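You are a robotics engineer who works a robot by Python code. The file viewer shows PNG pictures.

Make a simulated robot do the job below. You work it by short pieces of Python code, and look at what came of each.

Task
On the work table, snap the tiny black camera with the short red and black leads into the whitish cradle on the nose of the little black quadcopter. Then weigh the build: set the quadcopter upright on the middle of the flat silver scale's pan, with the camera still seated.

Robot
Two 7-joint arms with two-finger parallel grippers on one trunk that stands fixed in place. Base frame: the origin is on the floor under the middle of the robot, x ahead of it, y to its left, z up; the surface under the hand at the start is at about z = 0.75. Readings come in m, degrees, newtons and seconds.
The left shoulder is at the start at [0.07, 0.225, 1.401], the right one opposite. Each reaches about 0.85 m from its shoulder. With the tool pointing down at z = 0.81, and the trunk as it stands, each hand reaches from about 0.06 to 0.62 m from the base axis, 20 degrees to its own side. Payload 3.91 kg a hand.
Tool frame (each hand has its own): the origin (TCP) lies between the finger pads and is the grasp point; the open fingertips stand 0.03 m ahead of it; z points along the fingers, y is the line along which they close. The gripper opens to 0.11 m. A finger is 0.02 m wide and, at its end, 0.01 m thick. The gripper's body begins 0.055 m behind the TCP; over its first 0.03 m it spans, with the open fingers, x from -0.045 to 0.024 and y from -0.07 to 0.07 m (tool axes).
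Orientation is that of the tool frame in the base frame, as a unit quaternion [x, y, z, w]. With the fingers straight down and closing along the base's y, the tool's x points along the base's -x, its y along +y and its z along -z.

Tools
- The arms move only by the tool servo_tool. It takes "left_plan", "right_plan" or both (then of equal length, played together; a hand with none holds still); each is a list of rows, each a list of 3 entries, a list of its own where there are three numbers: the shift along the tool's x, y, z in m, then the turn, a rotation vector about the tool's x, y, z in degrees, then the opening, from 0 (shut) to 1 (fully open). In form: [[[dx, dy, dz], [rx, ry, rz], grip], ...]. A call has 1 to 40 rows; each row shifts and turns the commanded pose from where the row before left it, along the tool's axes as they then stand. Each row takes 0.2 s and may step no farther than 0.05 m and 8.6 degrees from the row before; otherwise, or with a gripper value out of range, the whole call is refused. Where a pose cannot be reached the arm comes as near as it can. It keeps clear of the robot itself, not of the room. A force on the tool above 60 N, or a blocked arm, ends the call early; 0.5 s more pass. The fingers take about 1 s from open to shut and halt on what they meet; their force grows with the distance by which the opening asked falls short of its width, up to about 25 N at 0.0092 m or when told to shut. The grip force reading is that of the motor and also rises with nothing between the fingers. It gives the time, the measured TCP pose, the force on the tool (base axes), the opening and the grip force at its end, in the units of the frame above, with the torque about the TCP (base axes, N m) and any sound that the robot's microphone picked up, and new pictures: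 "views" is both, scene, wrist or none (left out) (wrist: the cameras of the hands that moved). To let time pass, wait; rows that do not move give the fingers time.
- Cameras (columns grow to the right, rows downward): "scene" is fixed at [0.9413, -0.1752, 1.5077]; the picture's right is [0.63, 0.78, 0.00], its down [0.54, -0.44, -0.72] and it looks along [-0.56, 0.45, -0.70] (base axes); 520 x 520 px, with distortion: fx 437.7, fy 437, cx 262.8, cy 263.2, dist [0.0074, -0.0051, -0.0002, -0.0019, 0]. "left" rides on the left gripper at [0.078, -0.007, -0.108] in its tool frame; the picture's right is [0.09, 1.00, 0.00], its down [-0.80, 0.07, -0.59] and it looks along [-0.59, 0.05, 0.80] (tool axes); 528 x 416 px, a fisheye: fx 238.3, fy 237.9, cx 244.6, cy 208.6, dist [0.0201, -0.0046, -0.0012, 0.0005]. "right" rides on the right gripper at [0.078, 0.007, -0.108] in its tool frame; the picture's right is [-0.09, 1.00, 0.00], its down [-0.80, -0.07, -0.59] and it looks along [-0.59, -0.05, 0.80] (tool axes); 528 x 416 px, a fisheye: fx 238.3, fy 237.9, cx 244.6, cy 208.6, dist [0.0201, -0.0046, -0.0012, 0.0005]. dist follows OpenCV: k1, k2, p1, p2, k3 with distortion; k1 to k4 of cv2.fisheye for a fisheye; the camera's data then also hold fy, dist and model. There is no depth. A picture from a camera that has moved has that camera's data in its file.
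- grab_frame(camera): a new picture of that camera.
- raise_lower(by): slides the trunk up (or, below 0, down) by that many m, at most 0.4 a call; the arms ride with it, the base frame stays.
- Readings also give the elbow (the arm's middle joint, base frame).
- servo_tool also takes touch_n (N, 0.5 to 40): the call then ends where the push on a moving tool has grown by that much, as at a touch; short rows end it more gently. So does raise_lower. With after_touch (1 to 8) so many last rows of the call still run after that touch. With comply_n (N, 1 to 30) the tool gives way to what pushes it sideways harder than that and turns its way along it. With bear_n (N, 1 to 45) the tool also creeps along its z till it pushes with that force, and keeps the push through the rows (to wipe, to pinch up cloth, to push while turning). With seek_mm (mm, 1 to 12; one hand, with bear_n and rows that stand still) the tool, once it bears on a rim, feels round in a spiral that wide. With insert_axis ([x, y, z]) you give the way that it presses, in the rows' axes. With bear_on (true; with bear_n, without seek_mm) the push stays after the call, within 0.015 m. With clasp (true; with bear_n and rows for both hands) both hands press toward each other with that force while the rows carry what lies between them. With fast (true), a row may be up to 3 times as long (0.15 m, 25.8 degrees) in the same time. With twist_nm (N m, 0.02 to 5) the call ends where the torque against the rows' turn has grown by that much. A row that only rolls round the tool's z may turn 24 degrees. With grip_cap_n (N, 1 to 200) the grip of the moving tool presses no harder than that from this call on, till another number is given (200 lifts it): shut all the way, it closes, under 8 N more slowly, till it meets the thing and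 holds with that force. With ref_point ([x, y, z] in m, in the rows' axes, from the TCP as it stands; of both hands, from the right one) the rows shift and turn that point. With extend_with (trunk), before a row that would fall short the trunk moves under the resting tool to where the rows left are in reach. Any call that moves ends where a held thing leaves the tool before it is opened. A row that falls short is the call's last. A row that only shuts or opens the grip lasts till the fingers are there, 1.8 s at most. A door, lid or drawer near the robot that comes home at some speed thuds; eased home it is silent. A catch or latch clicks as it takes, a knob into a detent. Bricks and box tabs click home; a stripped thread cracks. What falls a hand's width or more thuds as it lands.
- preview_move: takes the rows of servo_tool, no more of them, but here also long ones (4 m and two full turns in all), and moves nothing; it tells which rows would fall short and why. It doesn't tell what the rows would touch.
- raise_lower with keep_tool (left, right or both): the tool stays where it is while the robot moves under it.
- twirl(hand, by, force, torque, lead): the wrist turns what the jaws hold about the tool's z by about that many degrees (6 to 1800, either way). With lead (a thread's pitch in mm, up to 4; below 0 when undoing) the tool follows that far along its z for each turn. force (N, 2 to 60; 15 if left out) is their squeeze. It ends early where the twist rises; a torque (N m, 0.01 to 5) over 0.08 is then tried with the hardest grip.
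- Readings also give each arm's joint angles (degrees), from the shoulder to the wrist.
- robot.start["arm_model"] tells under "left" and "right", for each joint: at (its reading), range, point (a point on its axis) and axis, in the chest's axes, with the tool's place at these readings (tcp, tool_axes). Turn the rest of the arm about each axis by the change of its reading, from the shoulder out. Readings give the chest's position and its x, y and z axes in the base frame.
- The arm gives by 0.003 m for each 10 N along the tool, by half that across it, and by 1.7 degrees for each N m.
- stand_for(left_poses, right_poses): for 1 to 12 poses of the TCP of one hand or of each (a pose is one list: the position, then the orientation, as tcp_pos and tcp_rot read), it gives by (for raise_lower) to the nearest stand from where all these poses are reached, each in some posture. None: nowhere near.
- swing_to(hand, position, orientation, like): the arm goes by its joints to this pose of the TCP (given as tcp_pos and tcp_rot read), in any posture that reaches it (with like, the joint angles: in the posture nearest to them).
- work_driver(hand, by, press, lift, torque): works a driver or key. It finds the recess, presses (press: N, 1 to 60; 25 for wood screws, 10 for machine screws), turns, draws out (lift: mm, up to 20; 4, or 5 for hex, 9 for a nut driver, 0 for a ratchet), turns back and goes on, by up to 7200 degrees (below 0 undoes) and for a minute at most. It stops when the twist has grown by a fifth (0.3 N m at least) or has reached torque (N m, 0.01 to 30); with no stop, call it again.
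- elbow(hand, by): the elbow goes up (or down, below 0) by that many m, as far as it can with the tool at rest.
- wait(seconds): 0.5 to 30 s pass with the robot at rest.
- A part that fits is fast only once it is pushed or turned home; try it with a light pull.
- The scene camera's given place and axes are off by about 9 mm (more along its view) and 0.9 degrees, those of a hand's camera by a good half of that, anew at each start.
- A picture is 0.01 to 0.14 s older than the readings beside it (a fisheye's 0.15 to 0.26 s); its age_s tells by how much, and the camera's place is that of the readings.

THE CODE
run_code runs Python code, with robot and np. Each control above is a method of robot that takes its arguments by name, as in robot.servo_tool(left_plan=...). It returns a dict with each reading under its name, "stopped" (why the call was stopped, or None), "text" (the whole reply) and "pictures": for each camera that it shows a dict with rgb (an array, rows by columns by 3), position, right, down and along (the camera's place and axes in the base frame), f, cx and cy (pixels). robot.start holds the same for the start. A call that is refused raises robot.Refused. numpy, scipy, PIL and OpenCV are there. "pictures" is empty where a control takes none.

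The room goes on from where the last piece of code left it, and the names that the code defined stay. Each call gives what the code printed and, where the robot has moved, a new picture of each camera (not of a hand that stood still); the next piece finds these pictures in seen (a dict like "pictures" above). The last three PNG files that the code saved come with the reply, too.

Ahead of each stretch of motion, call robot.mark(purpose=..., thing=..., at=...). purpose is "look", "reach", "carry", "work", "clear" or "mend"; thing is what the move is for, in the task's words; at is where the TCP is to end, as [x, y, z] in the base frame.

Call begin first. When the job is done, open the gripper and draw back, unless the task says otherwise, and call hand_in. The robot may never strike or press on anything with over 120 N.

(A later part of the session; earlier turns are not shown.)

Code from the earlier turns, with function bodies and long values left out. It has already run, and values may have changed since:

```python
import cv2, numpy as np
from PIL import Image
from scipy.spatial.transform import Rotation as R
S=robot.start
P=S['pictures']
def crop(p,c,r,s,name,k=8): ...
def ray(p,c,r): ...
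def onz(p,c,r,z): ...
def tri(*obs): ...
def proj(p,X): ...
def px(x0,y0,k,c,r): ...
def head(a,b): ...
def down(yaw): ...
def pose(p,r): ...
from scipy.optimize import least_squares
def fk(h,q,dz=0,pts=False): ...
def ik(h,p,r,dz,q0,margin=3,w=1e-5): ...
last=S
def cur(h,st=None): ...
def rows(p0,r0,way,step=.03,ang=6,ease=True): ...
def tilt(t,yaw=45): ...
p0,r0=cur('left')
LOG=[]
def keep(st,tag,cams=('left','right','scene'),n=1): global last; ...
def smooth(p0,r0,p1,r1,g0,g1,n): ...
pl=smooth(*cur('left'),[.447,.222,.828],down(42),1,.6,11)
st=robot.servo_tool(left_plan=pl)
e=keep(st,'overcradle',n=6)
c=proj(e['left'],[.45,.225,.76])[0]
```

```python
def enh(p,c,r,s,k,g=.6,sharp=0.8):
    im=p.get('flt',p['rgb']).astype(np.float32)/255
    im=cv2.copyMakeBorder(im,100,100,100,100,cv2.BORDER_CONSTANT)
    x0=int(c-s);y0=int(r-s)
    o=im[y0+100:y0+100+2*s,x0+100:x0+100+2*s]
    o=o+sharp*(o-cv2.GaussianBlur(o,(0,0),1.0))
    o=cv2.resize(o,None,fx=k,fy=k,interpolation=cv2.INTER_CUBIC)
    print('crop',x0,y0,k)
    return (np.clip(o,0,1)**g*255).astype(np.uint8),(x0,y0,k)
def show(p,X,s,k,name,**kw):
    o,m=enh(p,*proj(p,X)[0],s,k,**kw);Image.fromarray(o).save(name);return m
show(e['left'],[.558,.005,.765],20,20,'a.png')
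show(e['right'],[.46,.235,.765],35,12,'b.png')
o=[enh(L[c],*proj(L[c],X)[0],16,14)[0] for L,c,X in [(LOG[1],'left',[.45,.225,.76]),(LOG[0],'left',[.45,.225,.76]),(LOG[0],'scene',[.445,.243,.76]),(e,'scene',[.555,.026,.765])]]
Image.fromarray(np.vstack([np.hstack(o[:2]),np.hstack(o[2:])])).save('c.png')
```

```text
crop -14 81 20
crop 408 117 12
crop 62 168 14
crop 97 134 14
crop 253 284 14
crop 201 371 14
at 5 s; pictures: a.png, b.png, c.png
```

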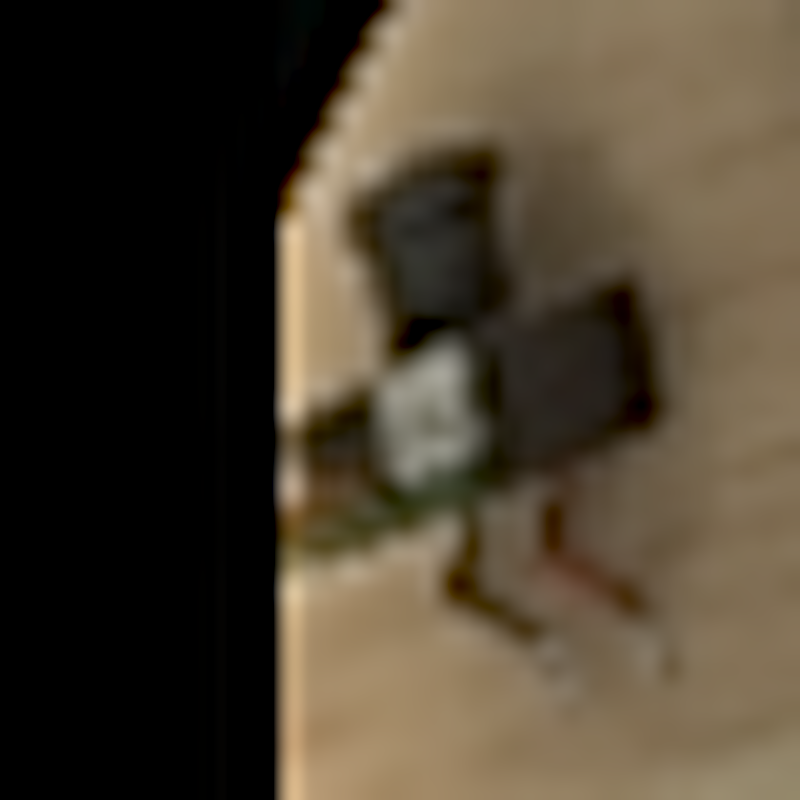

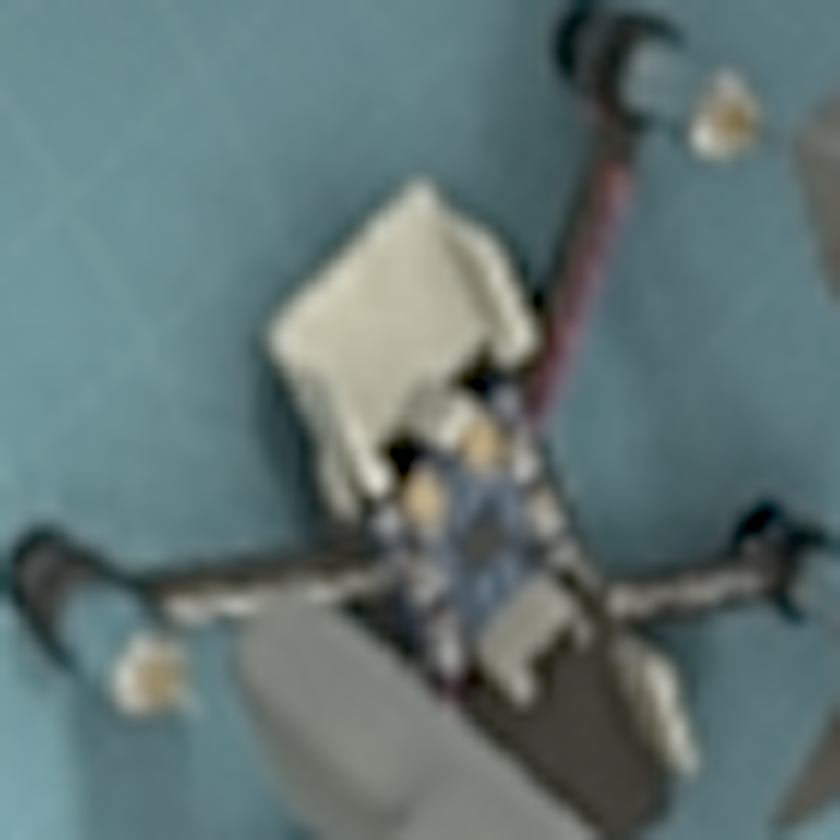

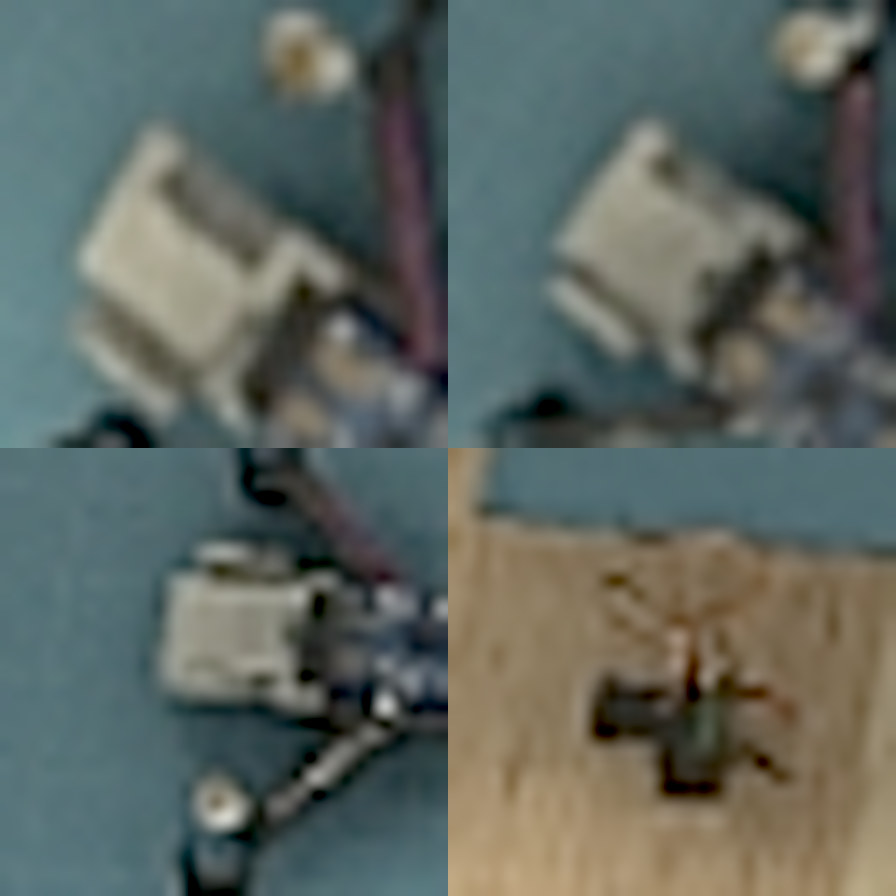

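```python
n=12
pl=smooth(*cur('left'),[.555,.003,.835],down(40),.6,.42,n)
pr=smooth(*cur('right'),[.40,-.19,.875],down(-25),1,1,9)+[[[0,0,0],[0,0,0],1.]]*3
t=robot.preview_move(left_plan=pl,right_plan=pr)['text'];print(t)
if 'short' not in t:
    robot.mark(purpose='reach',thing='tiny black camera',at=[.555,.003,.835])
    st=robot.servo_tool(left_plan=pl,right_plan=pr);print(st['text'])
    e=keep(st,'overcam',n=6)
    show(e['left'],[.558,.005,.768],30,14,'a.png');show(e['right'],[.558,.005,.768],25,16,'b.png')
```

```text
every row is in reach
time: 8.8
left_tcp_pos: [0.5555, 0.0042, 0.8359]
left_tcp_rot: [-0.344, 0.939, 0.001, 0.002]
left_contact_force: [0.4, 0.6, -0.7]
left_wrist_torque: [0.01, 0.02, 0.0]
left_finger_gap: 0.046
left_grip_force: 0.1
left_joint angles: [64.9, -2.2, -75.7, 37.6, -77.4, -27.0, 163.7]
left_elbow: [0.3429, 0.1926, 1.1596]
right_tcp_pos: [0.3983, -0.1896, 0.8746]
right_tcp_rot: [0.215, 0.977, 0.003, 0.001]
right_contact_force: [-0.6, -0.7, -0.5]
right_wrist_torque: [0.01, 0.02, -0.03]
right_finger_gap: 0.1101
right_grip_force: 0.0
right_joint angles: [-7.6, 4.5, -10.1, 114.9, 11.4, -106.5, 24.5]
right_elbow: [0.0507, -0.2439, 0.9817]
left joints allow a turn about the tool's z of: [360.0, -80.0]
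right joints allow a turn about the tool's z of: [170.0, 0.0]
trunk travel left (down, up): [-0.776, 0.164]
chest position: [0.0045, -0.0009, 1.2812]
chest axes: [[1.0, 0.0, -0.0038], [0.0, 1.0, 0.0005], [0.0038, -0.0005, 1.0]]
crop 213 128 14
crop 408 157 16
at 9 s; pictures: scene, right, left, a.png, b.png
```

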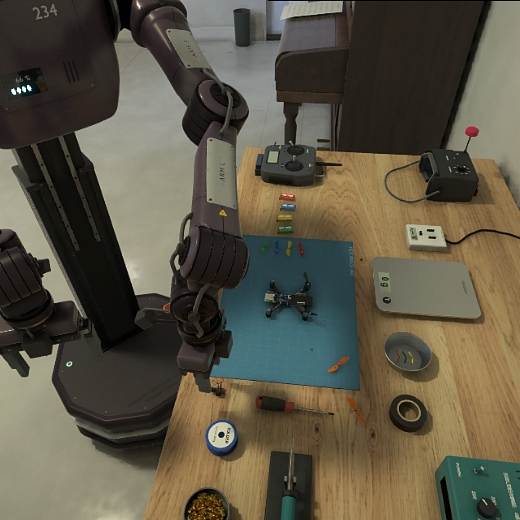

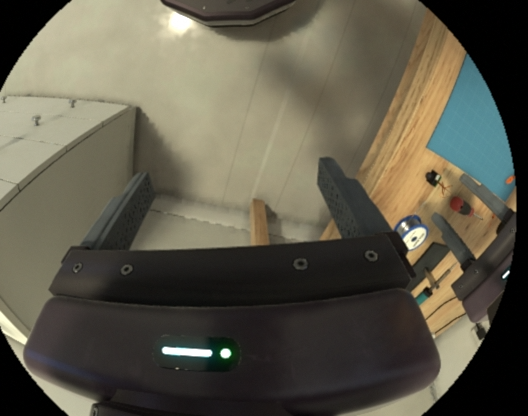

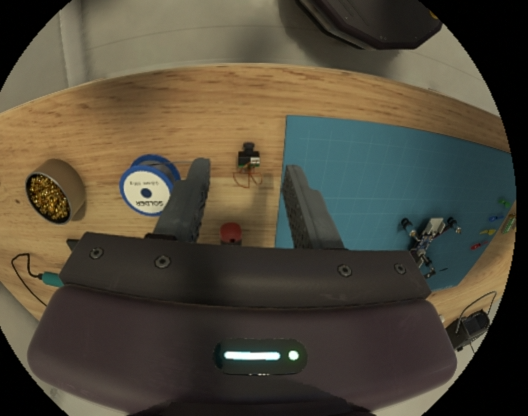

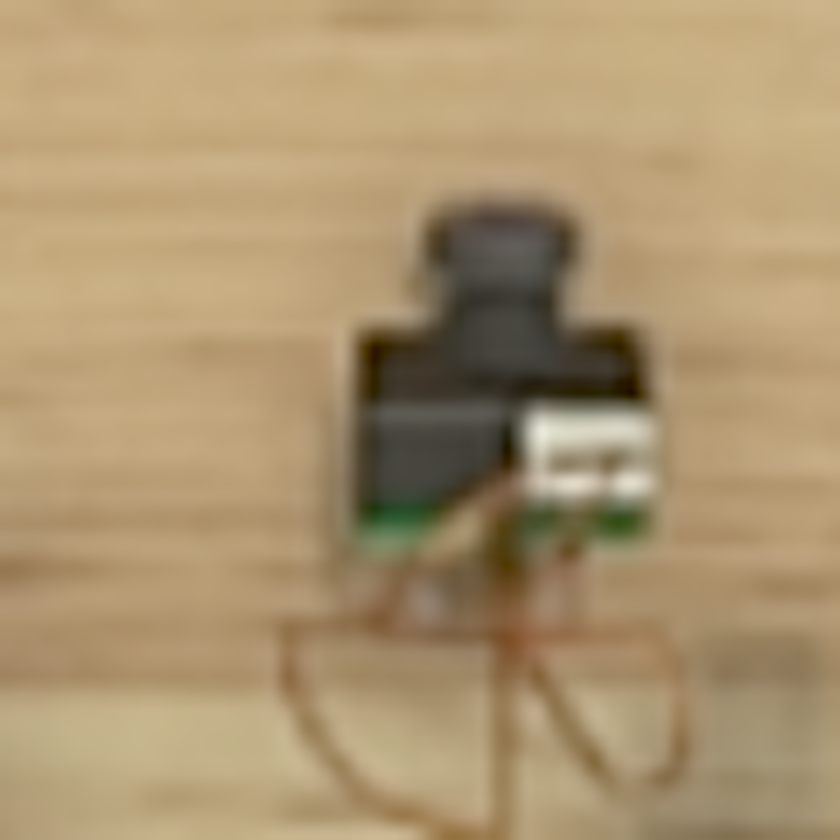

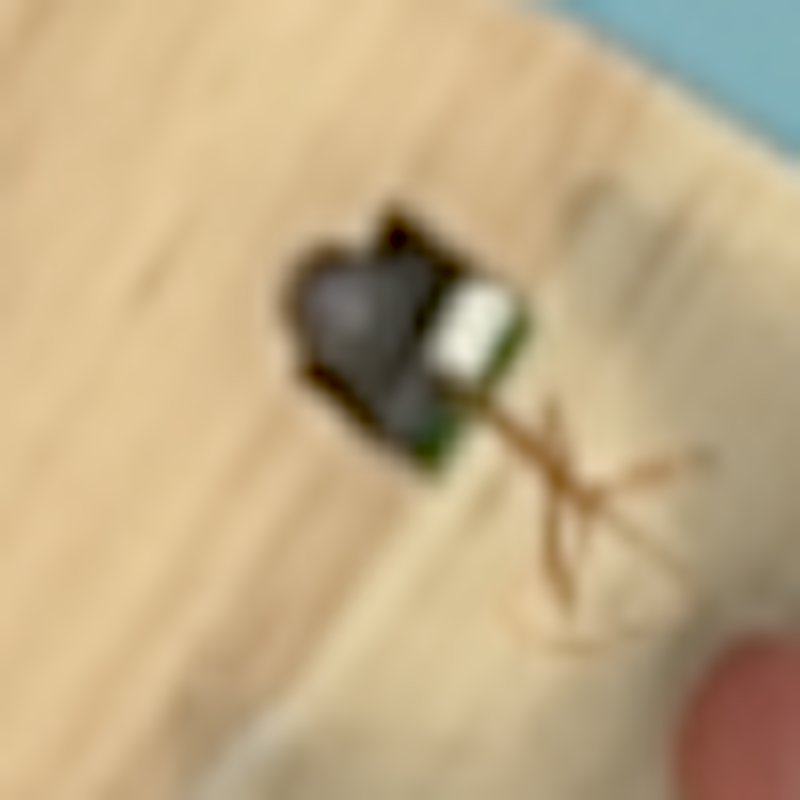

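```python
U=np.array([np.cos(np.radians(45)),np.sin(np.radians(45)),0]);V=np.array([-U[1],U[0],0]);O=np.array([.45,.225,0])
def W(u,v,z): return O+u*U+v*V+[0,0,z]
def uvz(X): X=np.array(X)-O; return np.array([X@U,X@V,X[...,2]]).T
def ortho(p,u0,u1,v0,v1,z,res):
    us=np.arange(u0,u1,res);vs=np.arange(v0,v1,res)
    G=O+us[:,None,None]*U+vs[None,:,None]*V+[0,0,z]
    q=proj(p,G.reshape(-1,3)).reshape(len(us),len(vs),2).astype(np.float32)
    return cv2.remap(p.get('flt',p['rgb']).astype(np.float32),q[...,0],q[...,1],cv2.INTER_CUBIC)
views=[(0,'left'),(1,'left'),(2,'left'),(3,'left'),(0,'right'),(2,'right'),(3,'right'),(0,'scene')]
os_=[np.clip(ortho(LOG[i][c],-.16,.24,-.34,.36,.75,.001),0,255).astype(np.uint8) for i,c in views]
Image.fromarray(np.vstack([np.hstack(os_[i:i+2]) for i in range(0,8,2)])).save('a.png')
o,m=enh(e['left'],250,195,70,7);Image.fromarray(o).save('b.png')
o=[enh(LOG[0]['scene'],125,280,35,7)[0],enh(LOG[2]['scene'],262,285,35,7)[0],enh(LOG[3]['right'],470,215,49,5)[0],enh(LOG[2]['right'],470,170,49,5)[0]]
Image.fromarray(np.vstack([np.hstack(o[:2]),np.hstack(o[2:])])).save('c.png')
```

```text
crop 180 125 7
crop 90 245 7
crop 227 250 7
crop 421 166 5
crop 421 121 5
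at 9 s; pictures: a.png, b.png, c.png
```

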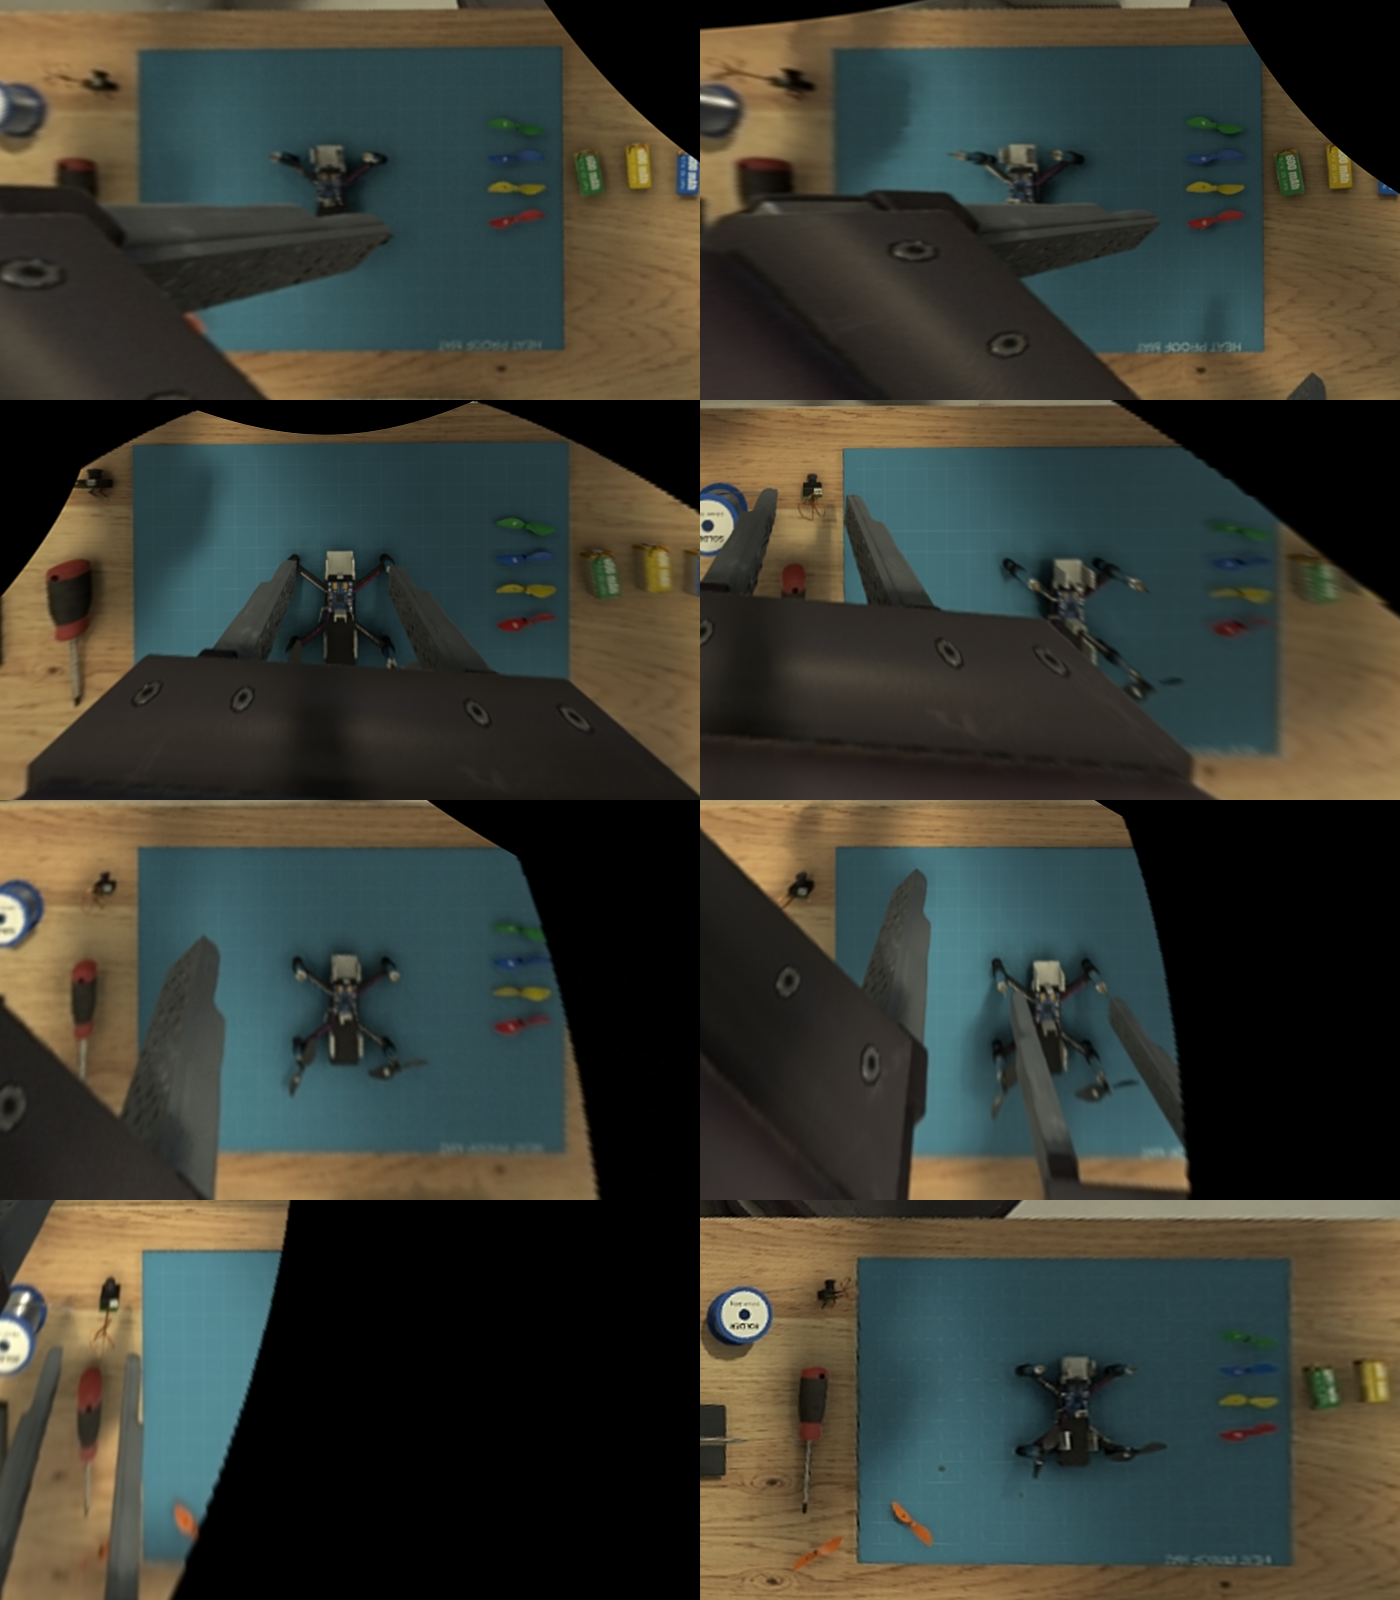

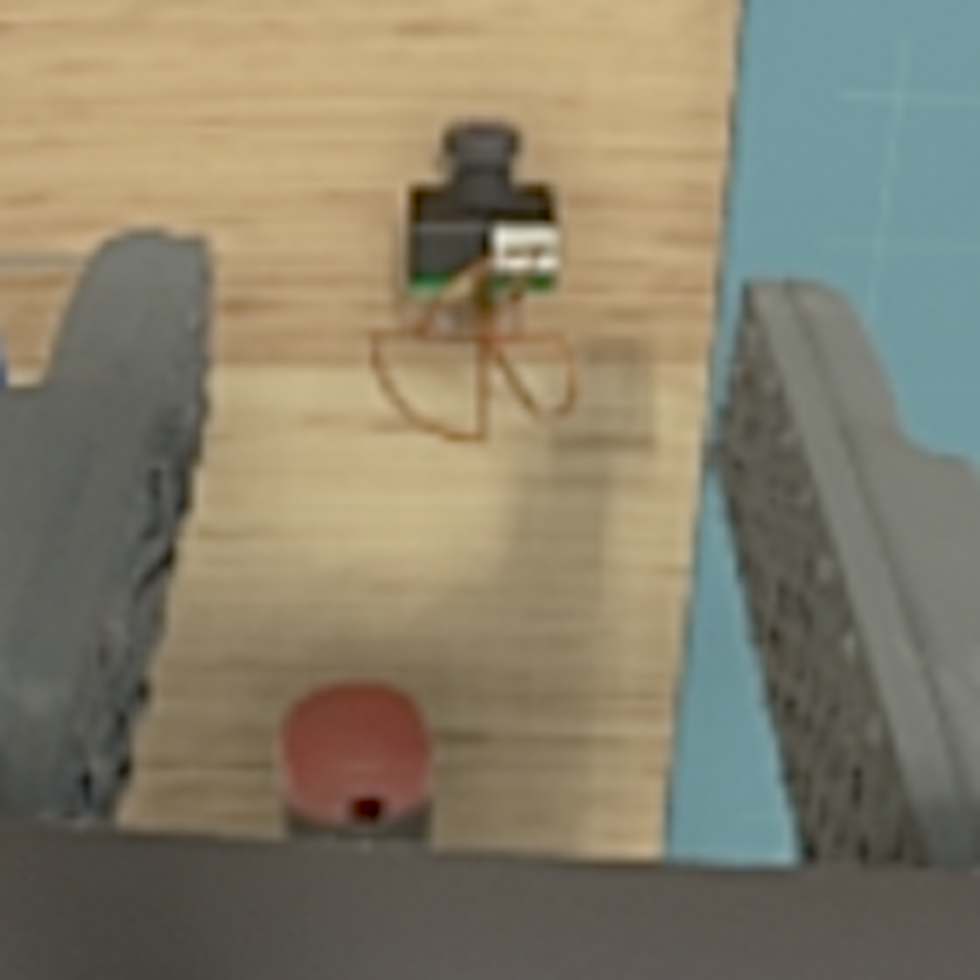

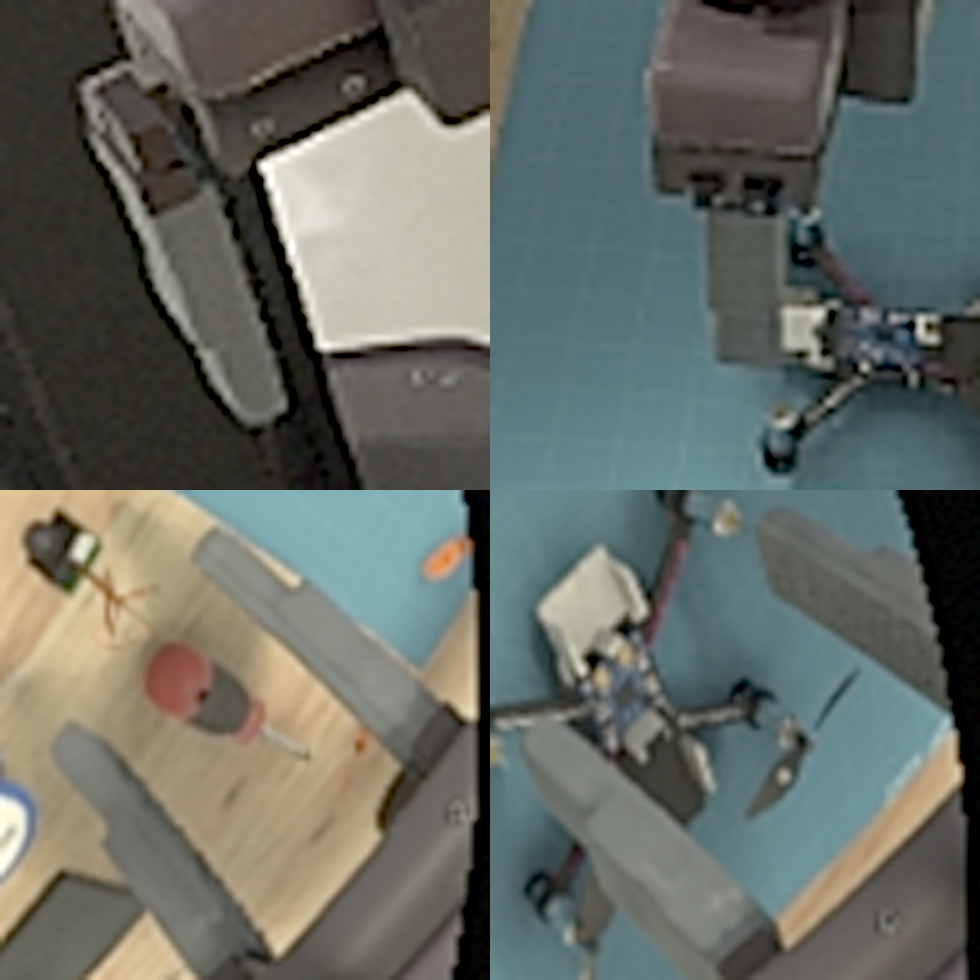

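```python
from scipy.ndimage import map_coordinates, gaussian_filter1d
def samp(p,X):
    q=proj(p,X);im=p.get('flt',p['rgb']).astype(float)
    return np.stack([map_coordinates(im[...,k],[q[:,1],q[:,0]],order=1) for k in range(3)],1),q
def mat_edges(p,off=(0,0)):
    E=[];u0,u1,v0,v1=-.113+off[0],.192+off[0],-.202+off[1],.226+off[1]
    s=np.arange(-.018,.018,.0002)
    for k in range(4):
        for t in np.linspace(.04,.96,40):
            if k==0: X=[W(u0+x,v0+t*(v1-v0),.751) for x in s]
            if k==1: X=[W(u1-x,v0+t*(v1-v0),.751) for x in s]
            if k==2: X=[W(u0+t*(u1-u0),v0+x,.751) for x in s]
            if k==3: X=[W(u0+t*(u1-u0),v1-x,.751) for x in s]
            c,q=samp(p,X);d=c[:,0]-c[:,2];nd=d/(c[:,0]+c[:,2]+1)
            if nd[:15].min()<.17 or nd[-15:].max()>-.17 or c.sum(1).min()<60: continue
            i=np.argmin(np.gradient(gaussian_filter1d(d,3)))
            dist=np.linalg.norm(q-q[i],axis=1)*np.sign(np.arange(len(s))-i)
            a=d[(dist<-2)&(dist>-4)];b=d[(dist>2)&(dist<4)]
            if len(a)==0 or len(b)==0: continue
            mid=(a.mean()+b.mean())/2; m=np.abs(dist)<2
            j=np.where(m)[0][np.argmin(np.abs(d[m]-mid))]
            E.append((k,*q[j]))
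    return np.array(E)
EDG={v:mat_edges(LOG[v[0]][v[1]],(.011,.021) if v[1]=='scene' else (0,0)) for v in views}
print({v:np.bincount(x[:,0].astype(int),minlength=4) for v,x in EDG.items()})
def tipX(i,sx,sy,h='left'):
    st=LOG[i]['st'];p,r=cur(h,st);return p+r.apply([sx*.01,sy*st[h+'_finger_gap']/2,.03])
o=[]
for i in [1,2,3]:
  for sy in [-1,1]:
    p=LOG[i]['left'];im,m=enh(p,*proj(p,tipX(i,0,sy))[0],22,10)
    im=im.copy()
    for sx in [-1,1]:
        q=proj(p,tipX(i,sx,sy))[0];cv2.circle(im,(int((q[0]-m[0]+.5)*10),int((q[1]-m[1]+.5)*10)),3,(255,0,0),-1)
    o.append(im)
Image.fromarray(np.vstack([np.hstack(o[i:i+2]) for i in range(0,6,2)])).save('a.png')
```

```text
{(0, 'left'): array([40, 32, 20, 35]), (1, 'left'): array([39, 15, 19, 30]), (2, 'left'): array([27,  0, 27, 26]), (3, 'left'): array([30,  7,  9,  7]), (0, 'right'): array([32, 33, 20,  5]), (2, 'right'): array([27, 22, 13,  0]), (3, 'right'): array([13,  0, 18,  0]), (0, 'scene'): array([40, 39, 38, 35])}
crop 141 151 10
crop 301 163 10
crop 174 154 10
crop 272 161 10
crop 189 154 10
crop 257 159 10
at 9 s; pictures: a.png
```

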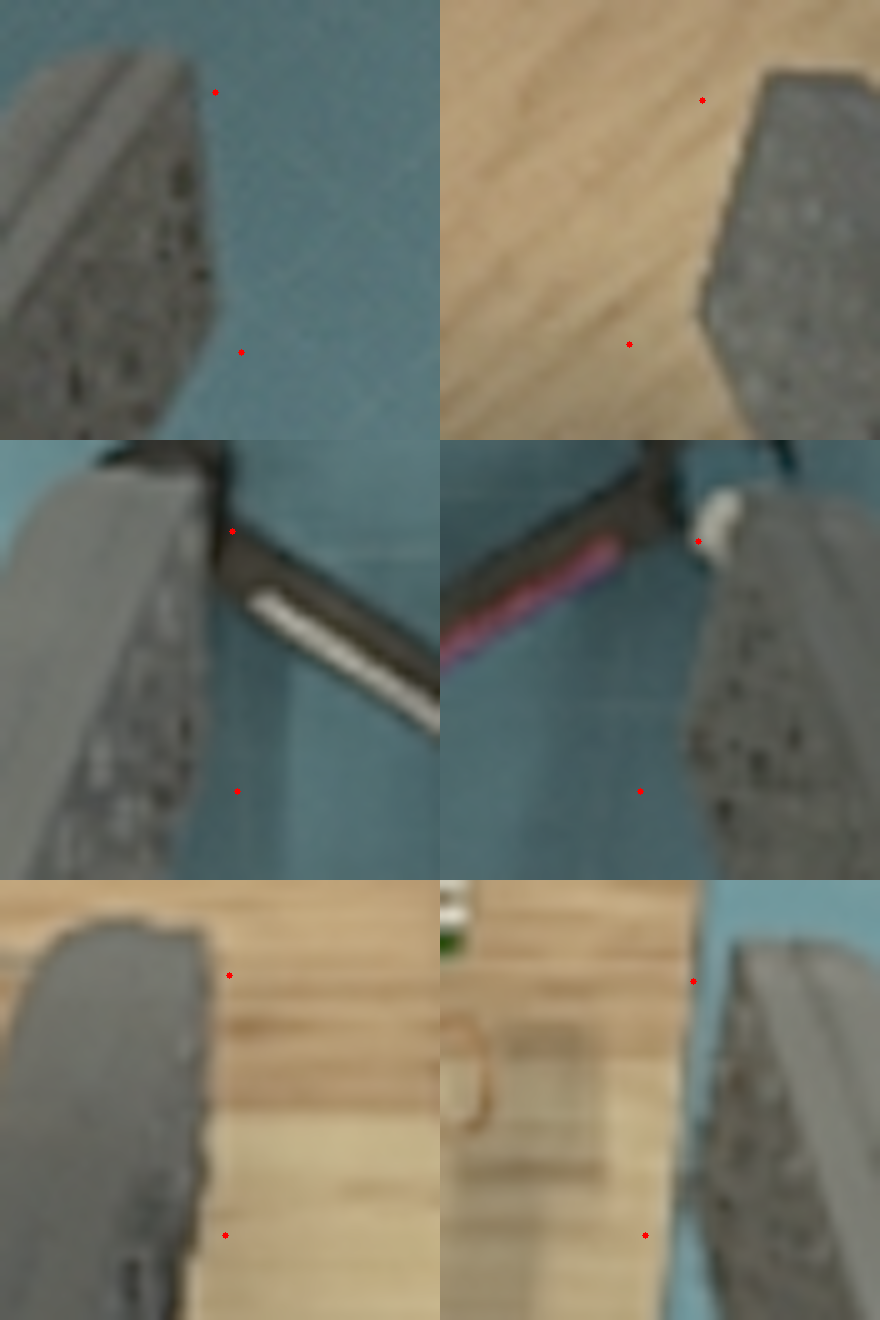

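```python
TIPS=[(1,'left',1,-1,px(141,151,10,192,58)),(1,'left',-1,-1,px(141,151,10,220,312)),(1,'left',1,1,px(301,163,10,326,72)),(1,'left',-1,1,px(301,163,10,259,315)),
(2,'left',1,-1,px(174,154,10,203,33)),(2,'left',1,1,px(272,161,10,302,52)),(2,'left',-1,1,px(272,161,10,246,303)),
(3,'left',1,-1,px(189,154,10,206,50)),(3,'left',-1,-1,px(189,154,10,208,305)),(3,'left',1,1,px(257,159,10,293,62)),(3,'left',-1,1,px(257,159,10,257,310))]
PTS={'FL':[((0,'left'),px(80,112,10,193,565)),((0,'right'),px(345,80,8,241,439)),((0,'scene'),px(240,250,8,229,472)),((2,'right'),px(408,117,12,152,678))],
'FR':[((0,'left'),px(97,134,14,812-448,50)),((0,'right'),px(345,80,8,541,157)),((0,'scene'),px(240,250,8,260,243)),((2,'right'),px(408,117,12,726,120)),((1,'left'),px(62,168,14,303,56))]}
def corr(p,x):
    q=dict(p);M=np.array([p['right'],p['down'],p['along']]).T
    M=R.from_matrix(M).as_matrix()
    q['position']=np.array(p['position'])+M@x[:3];M2=M@R.from_rotvec(x[3:6]).as_matrix()
    q['right'],q['down'],q['along']=M2.T;return q
def rays(p,q):
    K=np.array([[p['f'],0,p['cx']],[0,p['fy'],p['cy']],[0,0,1.]]);pt=np.array(q,float).reshape(-1,1,2)
    u=(cv2.fisheye.undistortPoints if p['model']=='fisheye' else cv2.undistortPoints)(pt,K,np.array(p['dist'],float))[:,0]
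    d=u[:,:1]*p['right']+u[:,1:]*p['down']+p['along'];return d/np.linalg.norm(d,axis=1)[:,None]
CI={'left':0,'right':6,'scene':12}
def cam_of(x,v,pert=True):
    p=corr(LOG[v[0]][v[1]],x[CI[v[1]]:CI[v[1]]+6])
    if pert and v in views and v[1]!='scene': k=views.index(v);p=corr(p,x[28+6*k:34+6*k])
    return p
def resid(x,verbose=False):
    r=[];u0,u1,v0,v1,th,zt,tk,go,hw,zl=x[18:28]
    for v in views:
        p=cam_of(x,v);E=EDG[v]
        if len(E)==0: continue
        d=rays(p,E[:,1:]);k=E[:,0].astype(int);c=uvz(p['position'])
        outside=np.array([c[0]<u0,c[0]>u1,c[1]<v0,c[1]>v1])[k]
        z=np.where(outside,zt-tk,zt);L=(z-p['position'][2])/d[:,2];X=uvz(p['position']+d*L[:,None])
        a=X[:,0]*np.cos(th)+X[:,1]*np.sin(th);b=-X[:,0]*np.sin(th)+X[:,1]*np.cos(th)
        dn=np.where(k<2,d@U,d@V)
        er=(np.where(k<2,a,b)-np.array([u0,u1,v0,v1])[k])*p['f']/L*np.abs(d[:,2])/np.hypot(dn,d[:,2])
        r.append(er/.5)
        if verbose: print(v,[round(np.median(er[k==j]),2) for j in range(4) if (k==j).any()],round(np.median(np.abs(er)),2))
    for i,c,sx,sy,q in TIPS:
        st=LOG[i]['st'];pp,rr=cur('left',st);X=pp+rr.apply([sx*hw,sy*(st['left_finger_gap']+go)/2,zl])
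        er=proj(cam_of(x,(i,c),c!='left'),X)[0]-q;r.append(er/.6)
        if verbose: print('tip',i,c,sx,sy,er)
    n=28+6*len(views)
    for j,(nm,ob) in enumerate(PTS.items()):
        for v,q in ob:
            er=proj(cam_of(x,v),x[n+3*j:n+3*j+3])[0]-q;r.append(er/.5)
            if verbose: print(nm,v,er)
    r+=[x[0:3]/.003,x[3:6]/.006,x[6:9]/.003,x[9:12]/.006,x[12:15]/.008,x[15:18]/.012,x[28:n]/np.tile([.0006]*3+[.002]*3,len(views)),[(tk-.001)/.001,go/.004,(hw-.01)/.001,(zl-.03)/.001]]
    return np.concatenate(r)
def BA(verbose=True):
    global XB
    x0=np.r_[np.zeros(18),-.113,.192,-.202,.226,0,.752,.001,0,.01,.03,np.zeros(6*len(views)),np.concatenate([tri(*[(LOG[v[0]][v[1]],*q) for v,q in ob])[0] for ob in PTS.values()])]
    s=least_squares(resid,x0,loss='soft_l1',x_scale=.001);XB=s.x
    sd=np.sqrt(np.diag(np.linalg.inv(s.jac.T@s.jac)))
    if verbose: resid(XB,True)
    print(XB[:18].reshape(3,6));print(sd[:18].reshape(3,6));print(XB[18:28],sd[18:28]);print(XB[28:28+6*len(views)].reshape(-1,6))
    for nm,X in zip(PTS,XB[28+6*len(views):].reshape(-1,3)): print(nm,uvz(X))
BA()
for i in range(4):
    pp,rr=cur('left',LOG[i]['st']);p=LOG[i]['left'];print(rr.inv().apply(p['position']-pp),rr.inv().apply(p['along']),rr.inv().apply(p['right']))
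```

```text
(0, 'left') [np.float64(0.03), np.float64(-0.04), np.float64(-0.02), np.float64(-0.0)] 0.04
(1, 'left') [np.float64(0.0), np.float64(0.06), np.float64(-0.02), np.float64(0.02)] 0.06
(2, 'left') [np.float64(-0.01), np.float64(-0.02), np.float64(-0.01)] 0.06
(3, 'left') [np.float64(0.01), np.float64(0.04), np.float64(-0.0), np.float64(-0.06)] 0.07
(0, 'right') [np.float64(0.02), np.float64(-0.02), np.float64(0.0), np.float64(-0.07)] 0.05
(2, 'right') [np.float64(-0.02), np.float64(0.04), np.float64(-0.01)] 0.06
(3, 'right') [np.float64(0.02), np.float64(-0.04)] 0.05
(0, 'scene') [np.float64(-0.01), np.float64(0.01), np.float64(-0.01), np.float64(0.0)] 0.06
tip 1 left 1 -1 [-0.5518 -0.5953]
tip 1 left -1 -1 [-0.5617 -0.377 ]
tip 1 left 1 1 [-0.9112 -1.244 ]
tip 1 left -1 1 [-1.3903 -1.4442]
tip 2 left 1 -1 [0.6458 1.5132]
tip 2 left 1 1 [0.67   0.8417]
tip 2 left -1 1 [0.5357 0.432 ]
tip 3 left 1 -1 [0.3987 0.0879]
tip 3 left -1 -1 [0.0647 0.4197]
tip 3 left 1 1 [ 0.8716 -0.2306]
tip 3 left -1 1 [-0.3521  0.0704]
FL (0, 'left') [-0.0391  0.4287]
FL (0, 'right') [0.2143 0.0954]
FL (0, 'scene') [-0.2348  0.4428]
FL (2, 'right') [ 0.0878 -0.3091]
FR (0, 'left') [-0.2553 -0.4068]
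FR (0, 'right') [0.0678 0.1541]
FR (0, 'scene') [-0.0683 -0.1813]
FR (2, 'right') [-0.1265  0.0085]
FR (1, 'left') [0.2162 0.1544]
[[-0.0003  0.0022  0.0038 -0.0025 -0.005   0.0043]
 [ 0.0069  0.0016  0.0018 -0.     -0.0034 -0.002 ]
 [-0.0016  0.0078  0.0065 -0.0061 -0.0098  0.004 ]]
[[0.0003 0.0007 0.0018 0.0018 0.0017 0.0019]
 [0.0015 0.0013 0.0019 0.0025 0.0033 0.0023]
 [0.0029 0.0027 0.0024 0.0023 0.0027 0.0023]]
[-0.1092  0.1896 -0.1993  0.2195  0.0003  0.7554  0.0012  0.0033  0.0096  0.0297] [0.001  0.001  0.0006 0.0007 0.002  0.0017 0.0009 0.0009 0.0002 0.001 ]
[[-0.0001  0.     -0.0007  0.0002 -0.0007 -0.0009]
 [-0.0007 -0.0001  0.0003  0.0005 -0.0014  0.    ]
 [ 0.0004  0.0012  0.0016 -0.0013  0.0008  0.0016]
 [-0.0001 -0.0002 -0.0003 -0.0002  0.0006  0.0001]
 [-0.0003  0.0001 -0.0003 -0.0001  0.0003 -0.0006]
 [ 0.0008 -0.0002  0.0002  0.0007  0.0005 -0.0009]
 [-0.0001  0.0001  0.0001 -0.0006 -0.0014  0.0014]
 [-0.     -0.     -0.      0.      0.      0.    ]]
FL [ 0.0012 -0.0429  0.7789]
FR [0.0015 0.0427 0.7788]
[ 0.0769 -0.0083 -0.1072] [-0.5928  0.0539  0.8035] [ 0.0873  0.9963 -0.0025]
[ 0.0766 -0.0068 -0.108 ] [-0.592   0.053   0.8042] [ 0.0873  0.9962 -0.0015]
[ 0.0782 -0.0083 -0.1088] [-0.593   0.0541  0.8033] [ 0.0889  0.9961 -0.0016]
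[ 0.078  -0.0072 -0.1091] [-0.5931  0.0503  0.8036] [0.0872 0.9962 0.0021]
at 9 s; pictures: none, as the robot has not moved
```

```python
g=robot.grab_frame(camera='left');print(g['text'],g['pictures']['left']['position'],LOG[3]['left']['position'])
def nominal(h):
    s=1 if h=='left' else -1
    al=np.array([-.5927,.0519*s,.8037]);al/=np.linalg.norm(al);rt=np.array([.0872*s,.9962,0]);rt-=al*(rt@al);rt/=np.linalg.norm(rt)
    p=dict(LOG[0][h]);p.update(position=np.array([.0777,-.0068*s,-.108]),along=al,right=rt,down=np.cross(al,rt));return p
NL=nominal('left')
def resid(x,verbose=False):
    r=[];u0,u1,v0,v1,th,zt,tk,go,hw,zl=x[18:28]
    for v in views:
        p=cam_of(x,v);E=EDG[v]
        if len(E)==0: continue
        d=rays(p,E[:,1:]);k=E[:,0].astype(int);c=uvz(p['position'])
        outside=np.array([c[0]<u0,c[0]>u1,c[1]<v0,c[1]>v1])[k]
        z=np.where(outside,zt-tk,zt);L=(z-p['position'][2])/d[:,2];X=uvz(p['position']+d*L[:,None])
        a=X[:,0]*np.cos(th)+X[:,1]*np.sin(th);b=-X[:,0]*np.sin(th)+X[:,1]*np.cos(th)
        dn=np.where(k<2,d@U,d@V)
        er=(np.where(k<2,a,b)-np.array([u0,u1,v0,v1])[k])*p['f']/L*np.abs(d[:,2])/np.hypot(dn,d[:,2])
        r.append(er/.25)
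        if verbose: print(v,round(np.median(np.abs(er)),2))
    pc=corr(NL,x[:6])
    for i,c,sx,sy,q in TIPS:
        er=proj(pc,[sx*hw,sy*(LOG[i]['st']['left_finger_gap']+go)/2,zl])[0]-q;r.append(er/.35)
        if verbose: print('tip',i,c,sx,sy,er)
    n=28+6*len(views)
    for j,(nm,ob) in enumerate(PTS.items()):
        for v,q in ob:
            er=proj(cam_of(x,v),x[n+3*j:n+3*j+3])[0]-q;r.append(er/.4)
    r+=[x[0:3]/.003,x[3:6]/.006,x[6:9]/.003,x[9:12]/.006,x[12:15]/.008,x[15:18]/.012,x[28:n]/np.tile([.0006]*3+[.0015]*3,len(views)),[(tk-.0015)/.001,go/.004,(hw-.01)/.001,(zl-.03)/.001,(u1-u0-.3)/.0005,(v1-v0-.42)/.0005]]
    return np.concatenate(r)
BA()
C={v:cam_of(XB,v) for v in views}
def overlay(v,X,s,k,lines,**kw):
    p=C[v] if not isinstance(v,dict) else v
    im,m=enh(p,*proj(p,X)[0],s,k,**kw);im=im.copy()
    for L in lines:
        q=((proj(p,L)-m[:2]+.5)*k-.5).round().astype(np.int32);cv2.polylines(im,[q],False,(255,0,255),1)
    return im
def box(c,h,Rm=np.eye(3)):
    Pp=lambda a,b,d:np.array(c)+Rm@(np.array([a,b,d])*h)
    L=[[Pp(-1,-1,d),Pp(1,-1,d),Pp(1,1,d),Pp(-1,1,d),Pp(-1,-1,d)] for d in(-1,1)]
    return L+[[Pp(a,b,-1),Pp(a,b,1)] for a in(-1,1) for b in(-1,1)]
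def T(*ob):
    X,er=tri(*[(C[v],*q) for v,q in ob]);return uvz(X),er
l3=lambda c,r:((3,'left'),px(213,128,14,c,r));r3=lambda c,r:((3,'right'),px(408,157,16,c,r));l2=lambda c,r:((2,'left'),px(-14,81,20,c,r))
print('front bottom +v',T(l3(645,326),r3(395,200),l2(632,275)))
print('front bottom -v',T(l3(358,326),r3(290,368)))
print('rear top +v',T(l3(652,535),r3(538,322),l2(497,497)))
print('rear top -v',T(l3(353,540),r3(435,482)))
print('ant hub',T(l3(510,632),r3(580,495)))
print('lens',T(l3(503,228),r3(335,303),l2(422,178)))
```

```text
taken [ 0.5003 -0.052   0.9446] [ 0.5003 -0.052   0.9446]
(0, 'left') 0.04
(1, 'left') 0.06
(2, 'left') 0.06
(3, 'left') 0.07
(0, 'right') 0.05
(2, 'right') 0.06
(3, 'right') 0.05
(0, 'scene') 0.05
tip 1 left 1 -1 [0.2272 0.0019]
tip 1 left -1 -1 [ 0.1287 -0.0178]
tip 1 left 1 1 [ 0.1411 -0.1457]
tip 1 left -1 1 [-0.4041 -0.6394]
tip 2 left 1 -1 [-0.5298  0.8098]
tip 2 left 1 1 [0.1428 0.2633]
tip 2 left -1 1 [ 0.0264 -0.0621]
tip 3 left 1 -1 [ 0.1974 -0.049 ]
tip 3 left -1 -1 [-0.1773  0.3432]
tip 3 left 1 1 [ 0.6564 -0.3005]
tip 3 left -1 1 [-0.6139  0.0412]
[[-0.0009  0.0022  0.006  -0.0032 -0.0042  0.0026]
 [ 0.0063  0.0023  0.0044 -0.0003 -0.0024 -0.0032]
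 [ 0.001   0.0106  0.0047 -0.0059 -0.0113  0.003 ]]
[[0.0002 0.0007 0.0013 0.0012 0.0013 0.0014]
 [0.0012 0.0012 0.0016 0.0018 0.0025 0.002 ]
 [0.0018 0.0021 0.0016 0.0015 0.0017 0.0015]]
[-0.1081  0.1914 -0.2012  0.2185  0.002   0.753   0.0013  0.0023  0.0094  0.0296] [0.0006 0.0007 0.0007 0.0005 0.0016 0.0015 0.0008 0.0006 0.0001 0.0011]
[[ 0.0002 -0.0001 -0.0013  0.      0.0003 -0.0003]
 [-0.0002 -0.0003  0.0001  0.0006 -0.0009  0.0006]
 [ 0.0002  0.001   0.0015 -0.0003 -0.0003  0.0005]
 [-0.0017 -0.0003 -0.0004 -0.0003  0.0003  0.0002]
 [-0.0004  0.0002 -0.0003 -0.0001  0.0006 -0.0007]
 [ 0.0009 -0.0003  0.0003  0.0006  0.0003 -0.001 ]
 [-0.0001  0.0002  0.0001 -0.0005 -0.0013  0.0026]
 [-0.      0.     -0.      0.      0.     -0.    ]]
FL [ 0.0026 -0.0444  0.7766]
FR [0.0027 0.0413 0.7765]
front bottom +v (array([-0.0746, -0.2227,  0.7516]), [0.0001, 0.0001, 0.0001])
front bottom -v (array([-0.0744, -0.2402,  0.7511]), [0.0001, 0.0001])
rear top +v (array([-0.0665, -0.223 ,  0.7645]), [0.0003, 0.0013, 0.001])
rear top -v (array([-0.0669, -0.2402,  0.7656]), [0.0002, 0.0002])
ant hub (array([-0.0694, -0.2315,  0.7815]), [0.0002, 0.0002])
lens (array([-0.0833, -0.2314,  0.7581]), [0.0004, 0.0009, 0.0007])
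at 9 s; pictures: none, as the robot has not moved
```

```python
Xc=W(.004,-.0015,.761)
def stretch(im): 
    return im
o=[overlay(v,Xc,s,k,[],g=.9,sharp=1.2) for v,s,k in [((2,'left'),24,14),((3,'left'),16,21),((2,'right'),16,21),((1,'left'),16,21)]]
im=np.vstack([np.hstack(o[:2]),np.hstack(o[2:])]).astype(float)*1.35
Image.fromarray(np.clip(im,0,255).astype(np.uint8)).save('a.png')
o=[overlay(v,Xc,s,k,[],g=.9,sharp=1.2) for v,s,k in [((0,'left'),14,24),((0,'right'),14,24),(corr(LOG[3]['scene'],XB[12:18]),14,24)]]
im=np.hstack(o).astype(float)*1.35
Image.fromarray(np.clip(im,0,255).astype(np.uint8)).save('b.png')
```

```text
crop 221 136 14
crop 414 208 21
crop 421 128 21
crop 62 169 21
crop 100 136 24
crop 375 100 24
crop 256 284 24
at 9 s; pictures: a.png
```

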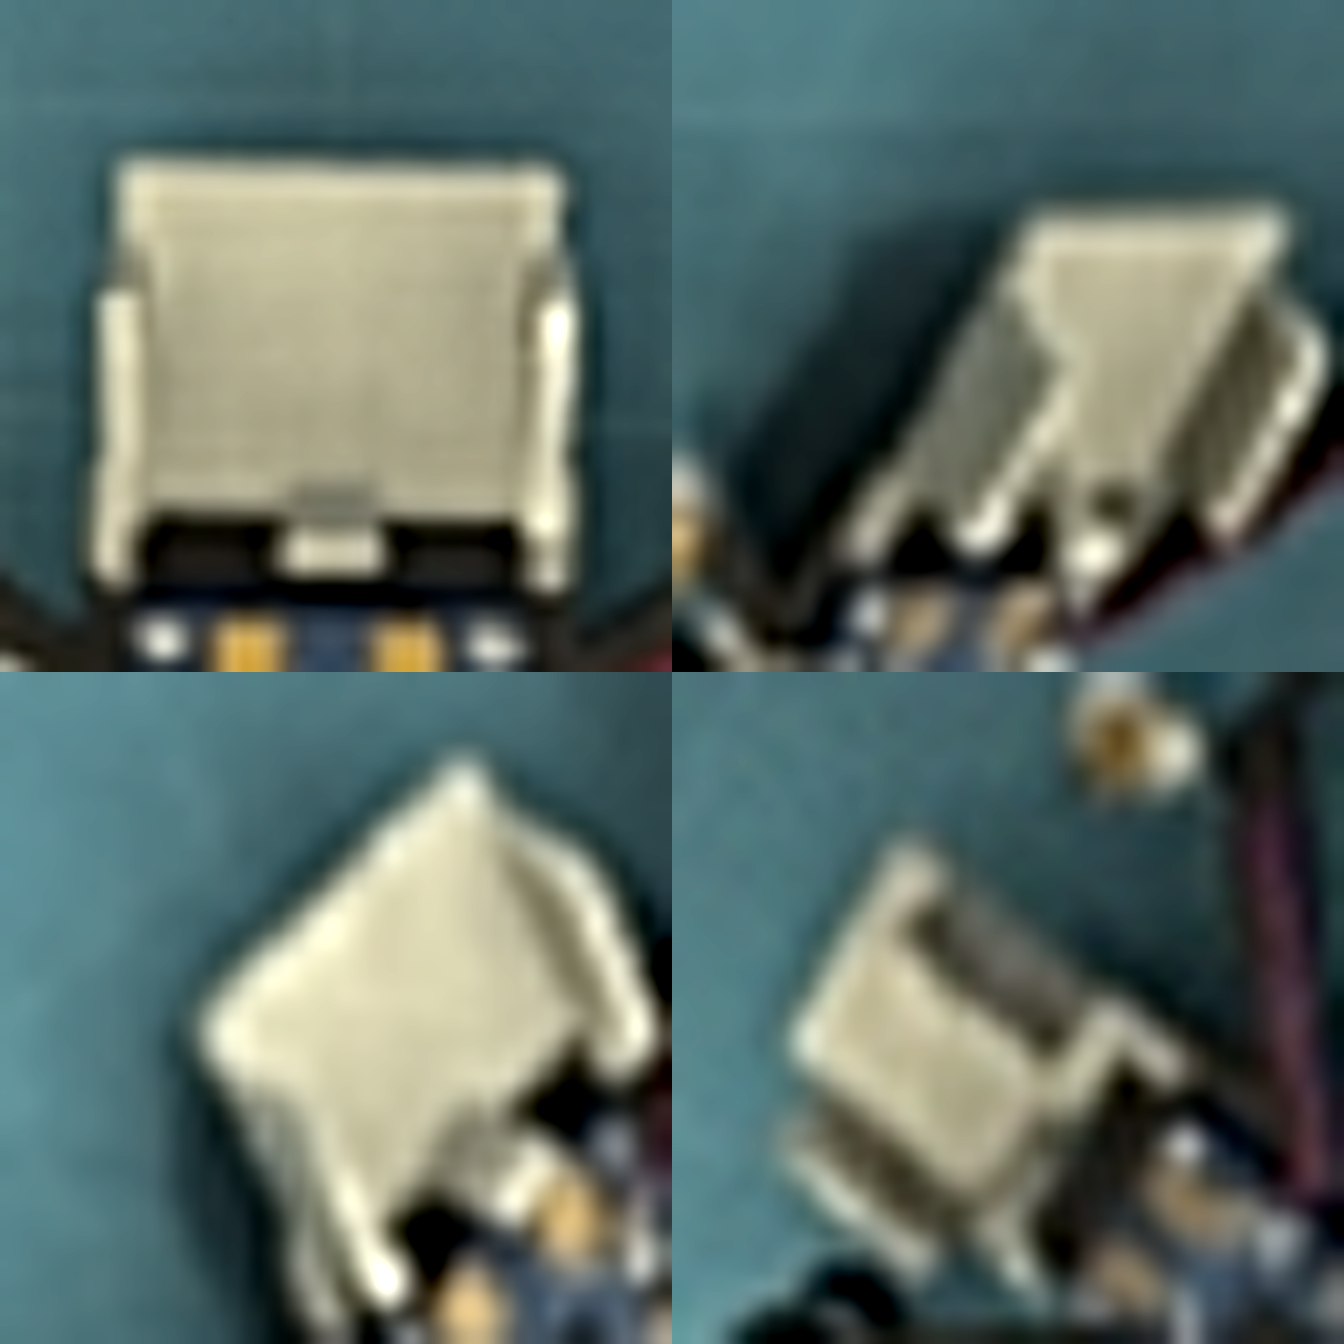

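```python
a=lambda c,r:((2,'left'),px(221,136,14,c,r));b=lambda c,r:((3,'left'),px(414,208,21,c-672,r));c_=lambda c,r:((2,'right'),px(421,128,21,c,r-672));d_=lambda c,r:((1,'left'),px(62,169,21,c-672,r-672))
print('front -v',T(a(117,158),b(1030,208),c_(188,1030),d_(785,1045)))
print('front +v',T(a(565,168),b(1295,202),c_(465,752),d_(905,838)))
print('cheek -v top front',T(a(122,290),b(1078,365),c_(305,1110),d_(785,1145)))
print('cheek -v top rear',T(b(975,548),c_(392,1302),d_(932,1268)))
print('cheek +v top front',T(a(556,298),b(1322,335),c_(580,862)))
print('cheek +v top rear',T(b(1220,535),c_(642,1045),a(548,535)))
print('cheek +v bottom front',T(a(535,245),b(1250,280),c_(492,820),d_(930,895)))
print('stop top',T(a(332,550),b(1095,553),c_(530,1178)))
print('stop bottom',T(a(335,483),c_(452,1105)))
print('rail end -v',T(a(113,585),b(855,560),c_(325,1335),d_(1030,1300)))
print('rail end +v',T(a(548,592),b(1075,605),d_(1185,1072)))
print('pad -v',T(a(250,660),b(912,625),c_(470,1320)))
print('led +v',T(a(493,648),d_(1185,1143),c_(610,1150)))
```

```text
front -v (array([-0.01  , -0.0137,  0.7657]), [0.0003, 0.0006, 0.0003, 0.0001])
front +v (array([-0.0099,  0.0101,  0.7656]), [0.0004, 0.0007, 0.0002, 0.0006])
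cheek -v top front (array([-0.0054, -0.0126,  0.7731]), [0.0006, 0.0006, 0.0008, 0.0007])
cheek -v top rear (array([ 0.0087, -0.0123,  0.7733]), [0.0002, 0.0003, 0.0002])
cheek +v top front (array([-0.0061,  0.0095,  0.7735]), [0.0007, 0.0006, 0.0006])
cheek +v top rear (array([0.0082, 0.0095, 0.7736]), [0.0003, 0.0003, 0.0])
cheek +v bottom front (array([-0.0057,  0.0088,  0.7667]), [0.0004, 0.0002, 0.0007, 0.0002])
stop top (array([ 0.009 , -0.0017,  0.774 ]), [0.0004, 0.0001, 0.0005])
stop bottom (array([ 0.0084, -0.0013,  0.7668]), [0.0008, 0.0008])
rail end -v (array([ 0.0149, -0.0145,  0.7672]), [0.0007, 0.0001, 0.0009, 0.0005])
rail end +v (array([0.0173, 0.0099, 0.7661]), [0.0012, 0.0032, 0.002])
pad -v (array([ 0.0202, -0.0063,  0.7677]), [0.0003, 0.0002, 0.0004])
led +v (array([0.0185, 0.0075, 0.7676]), [0.0003, 0.0003, 0.0001])
at 9 s; pictures: none, as the robot has not moved
```

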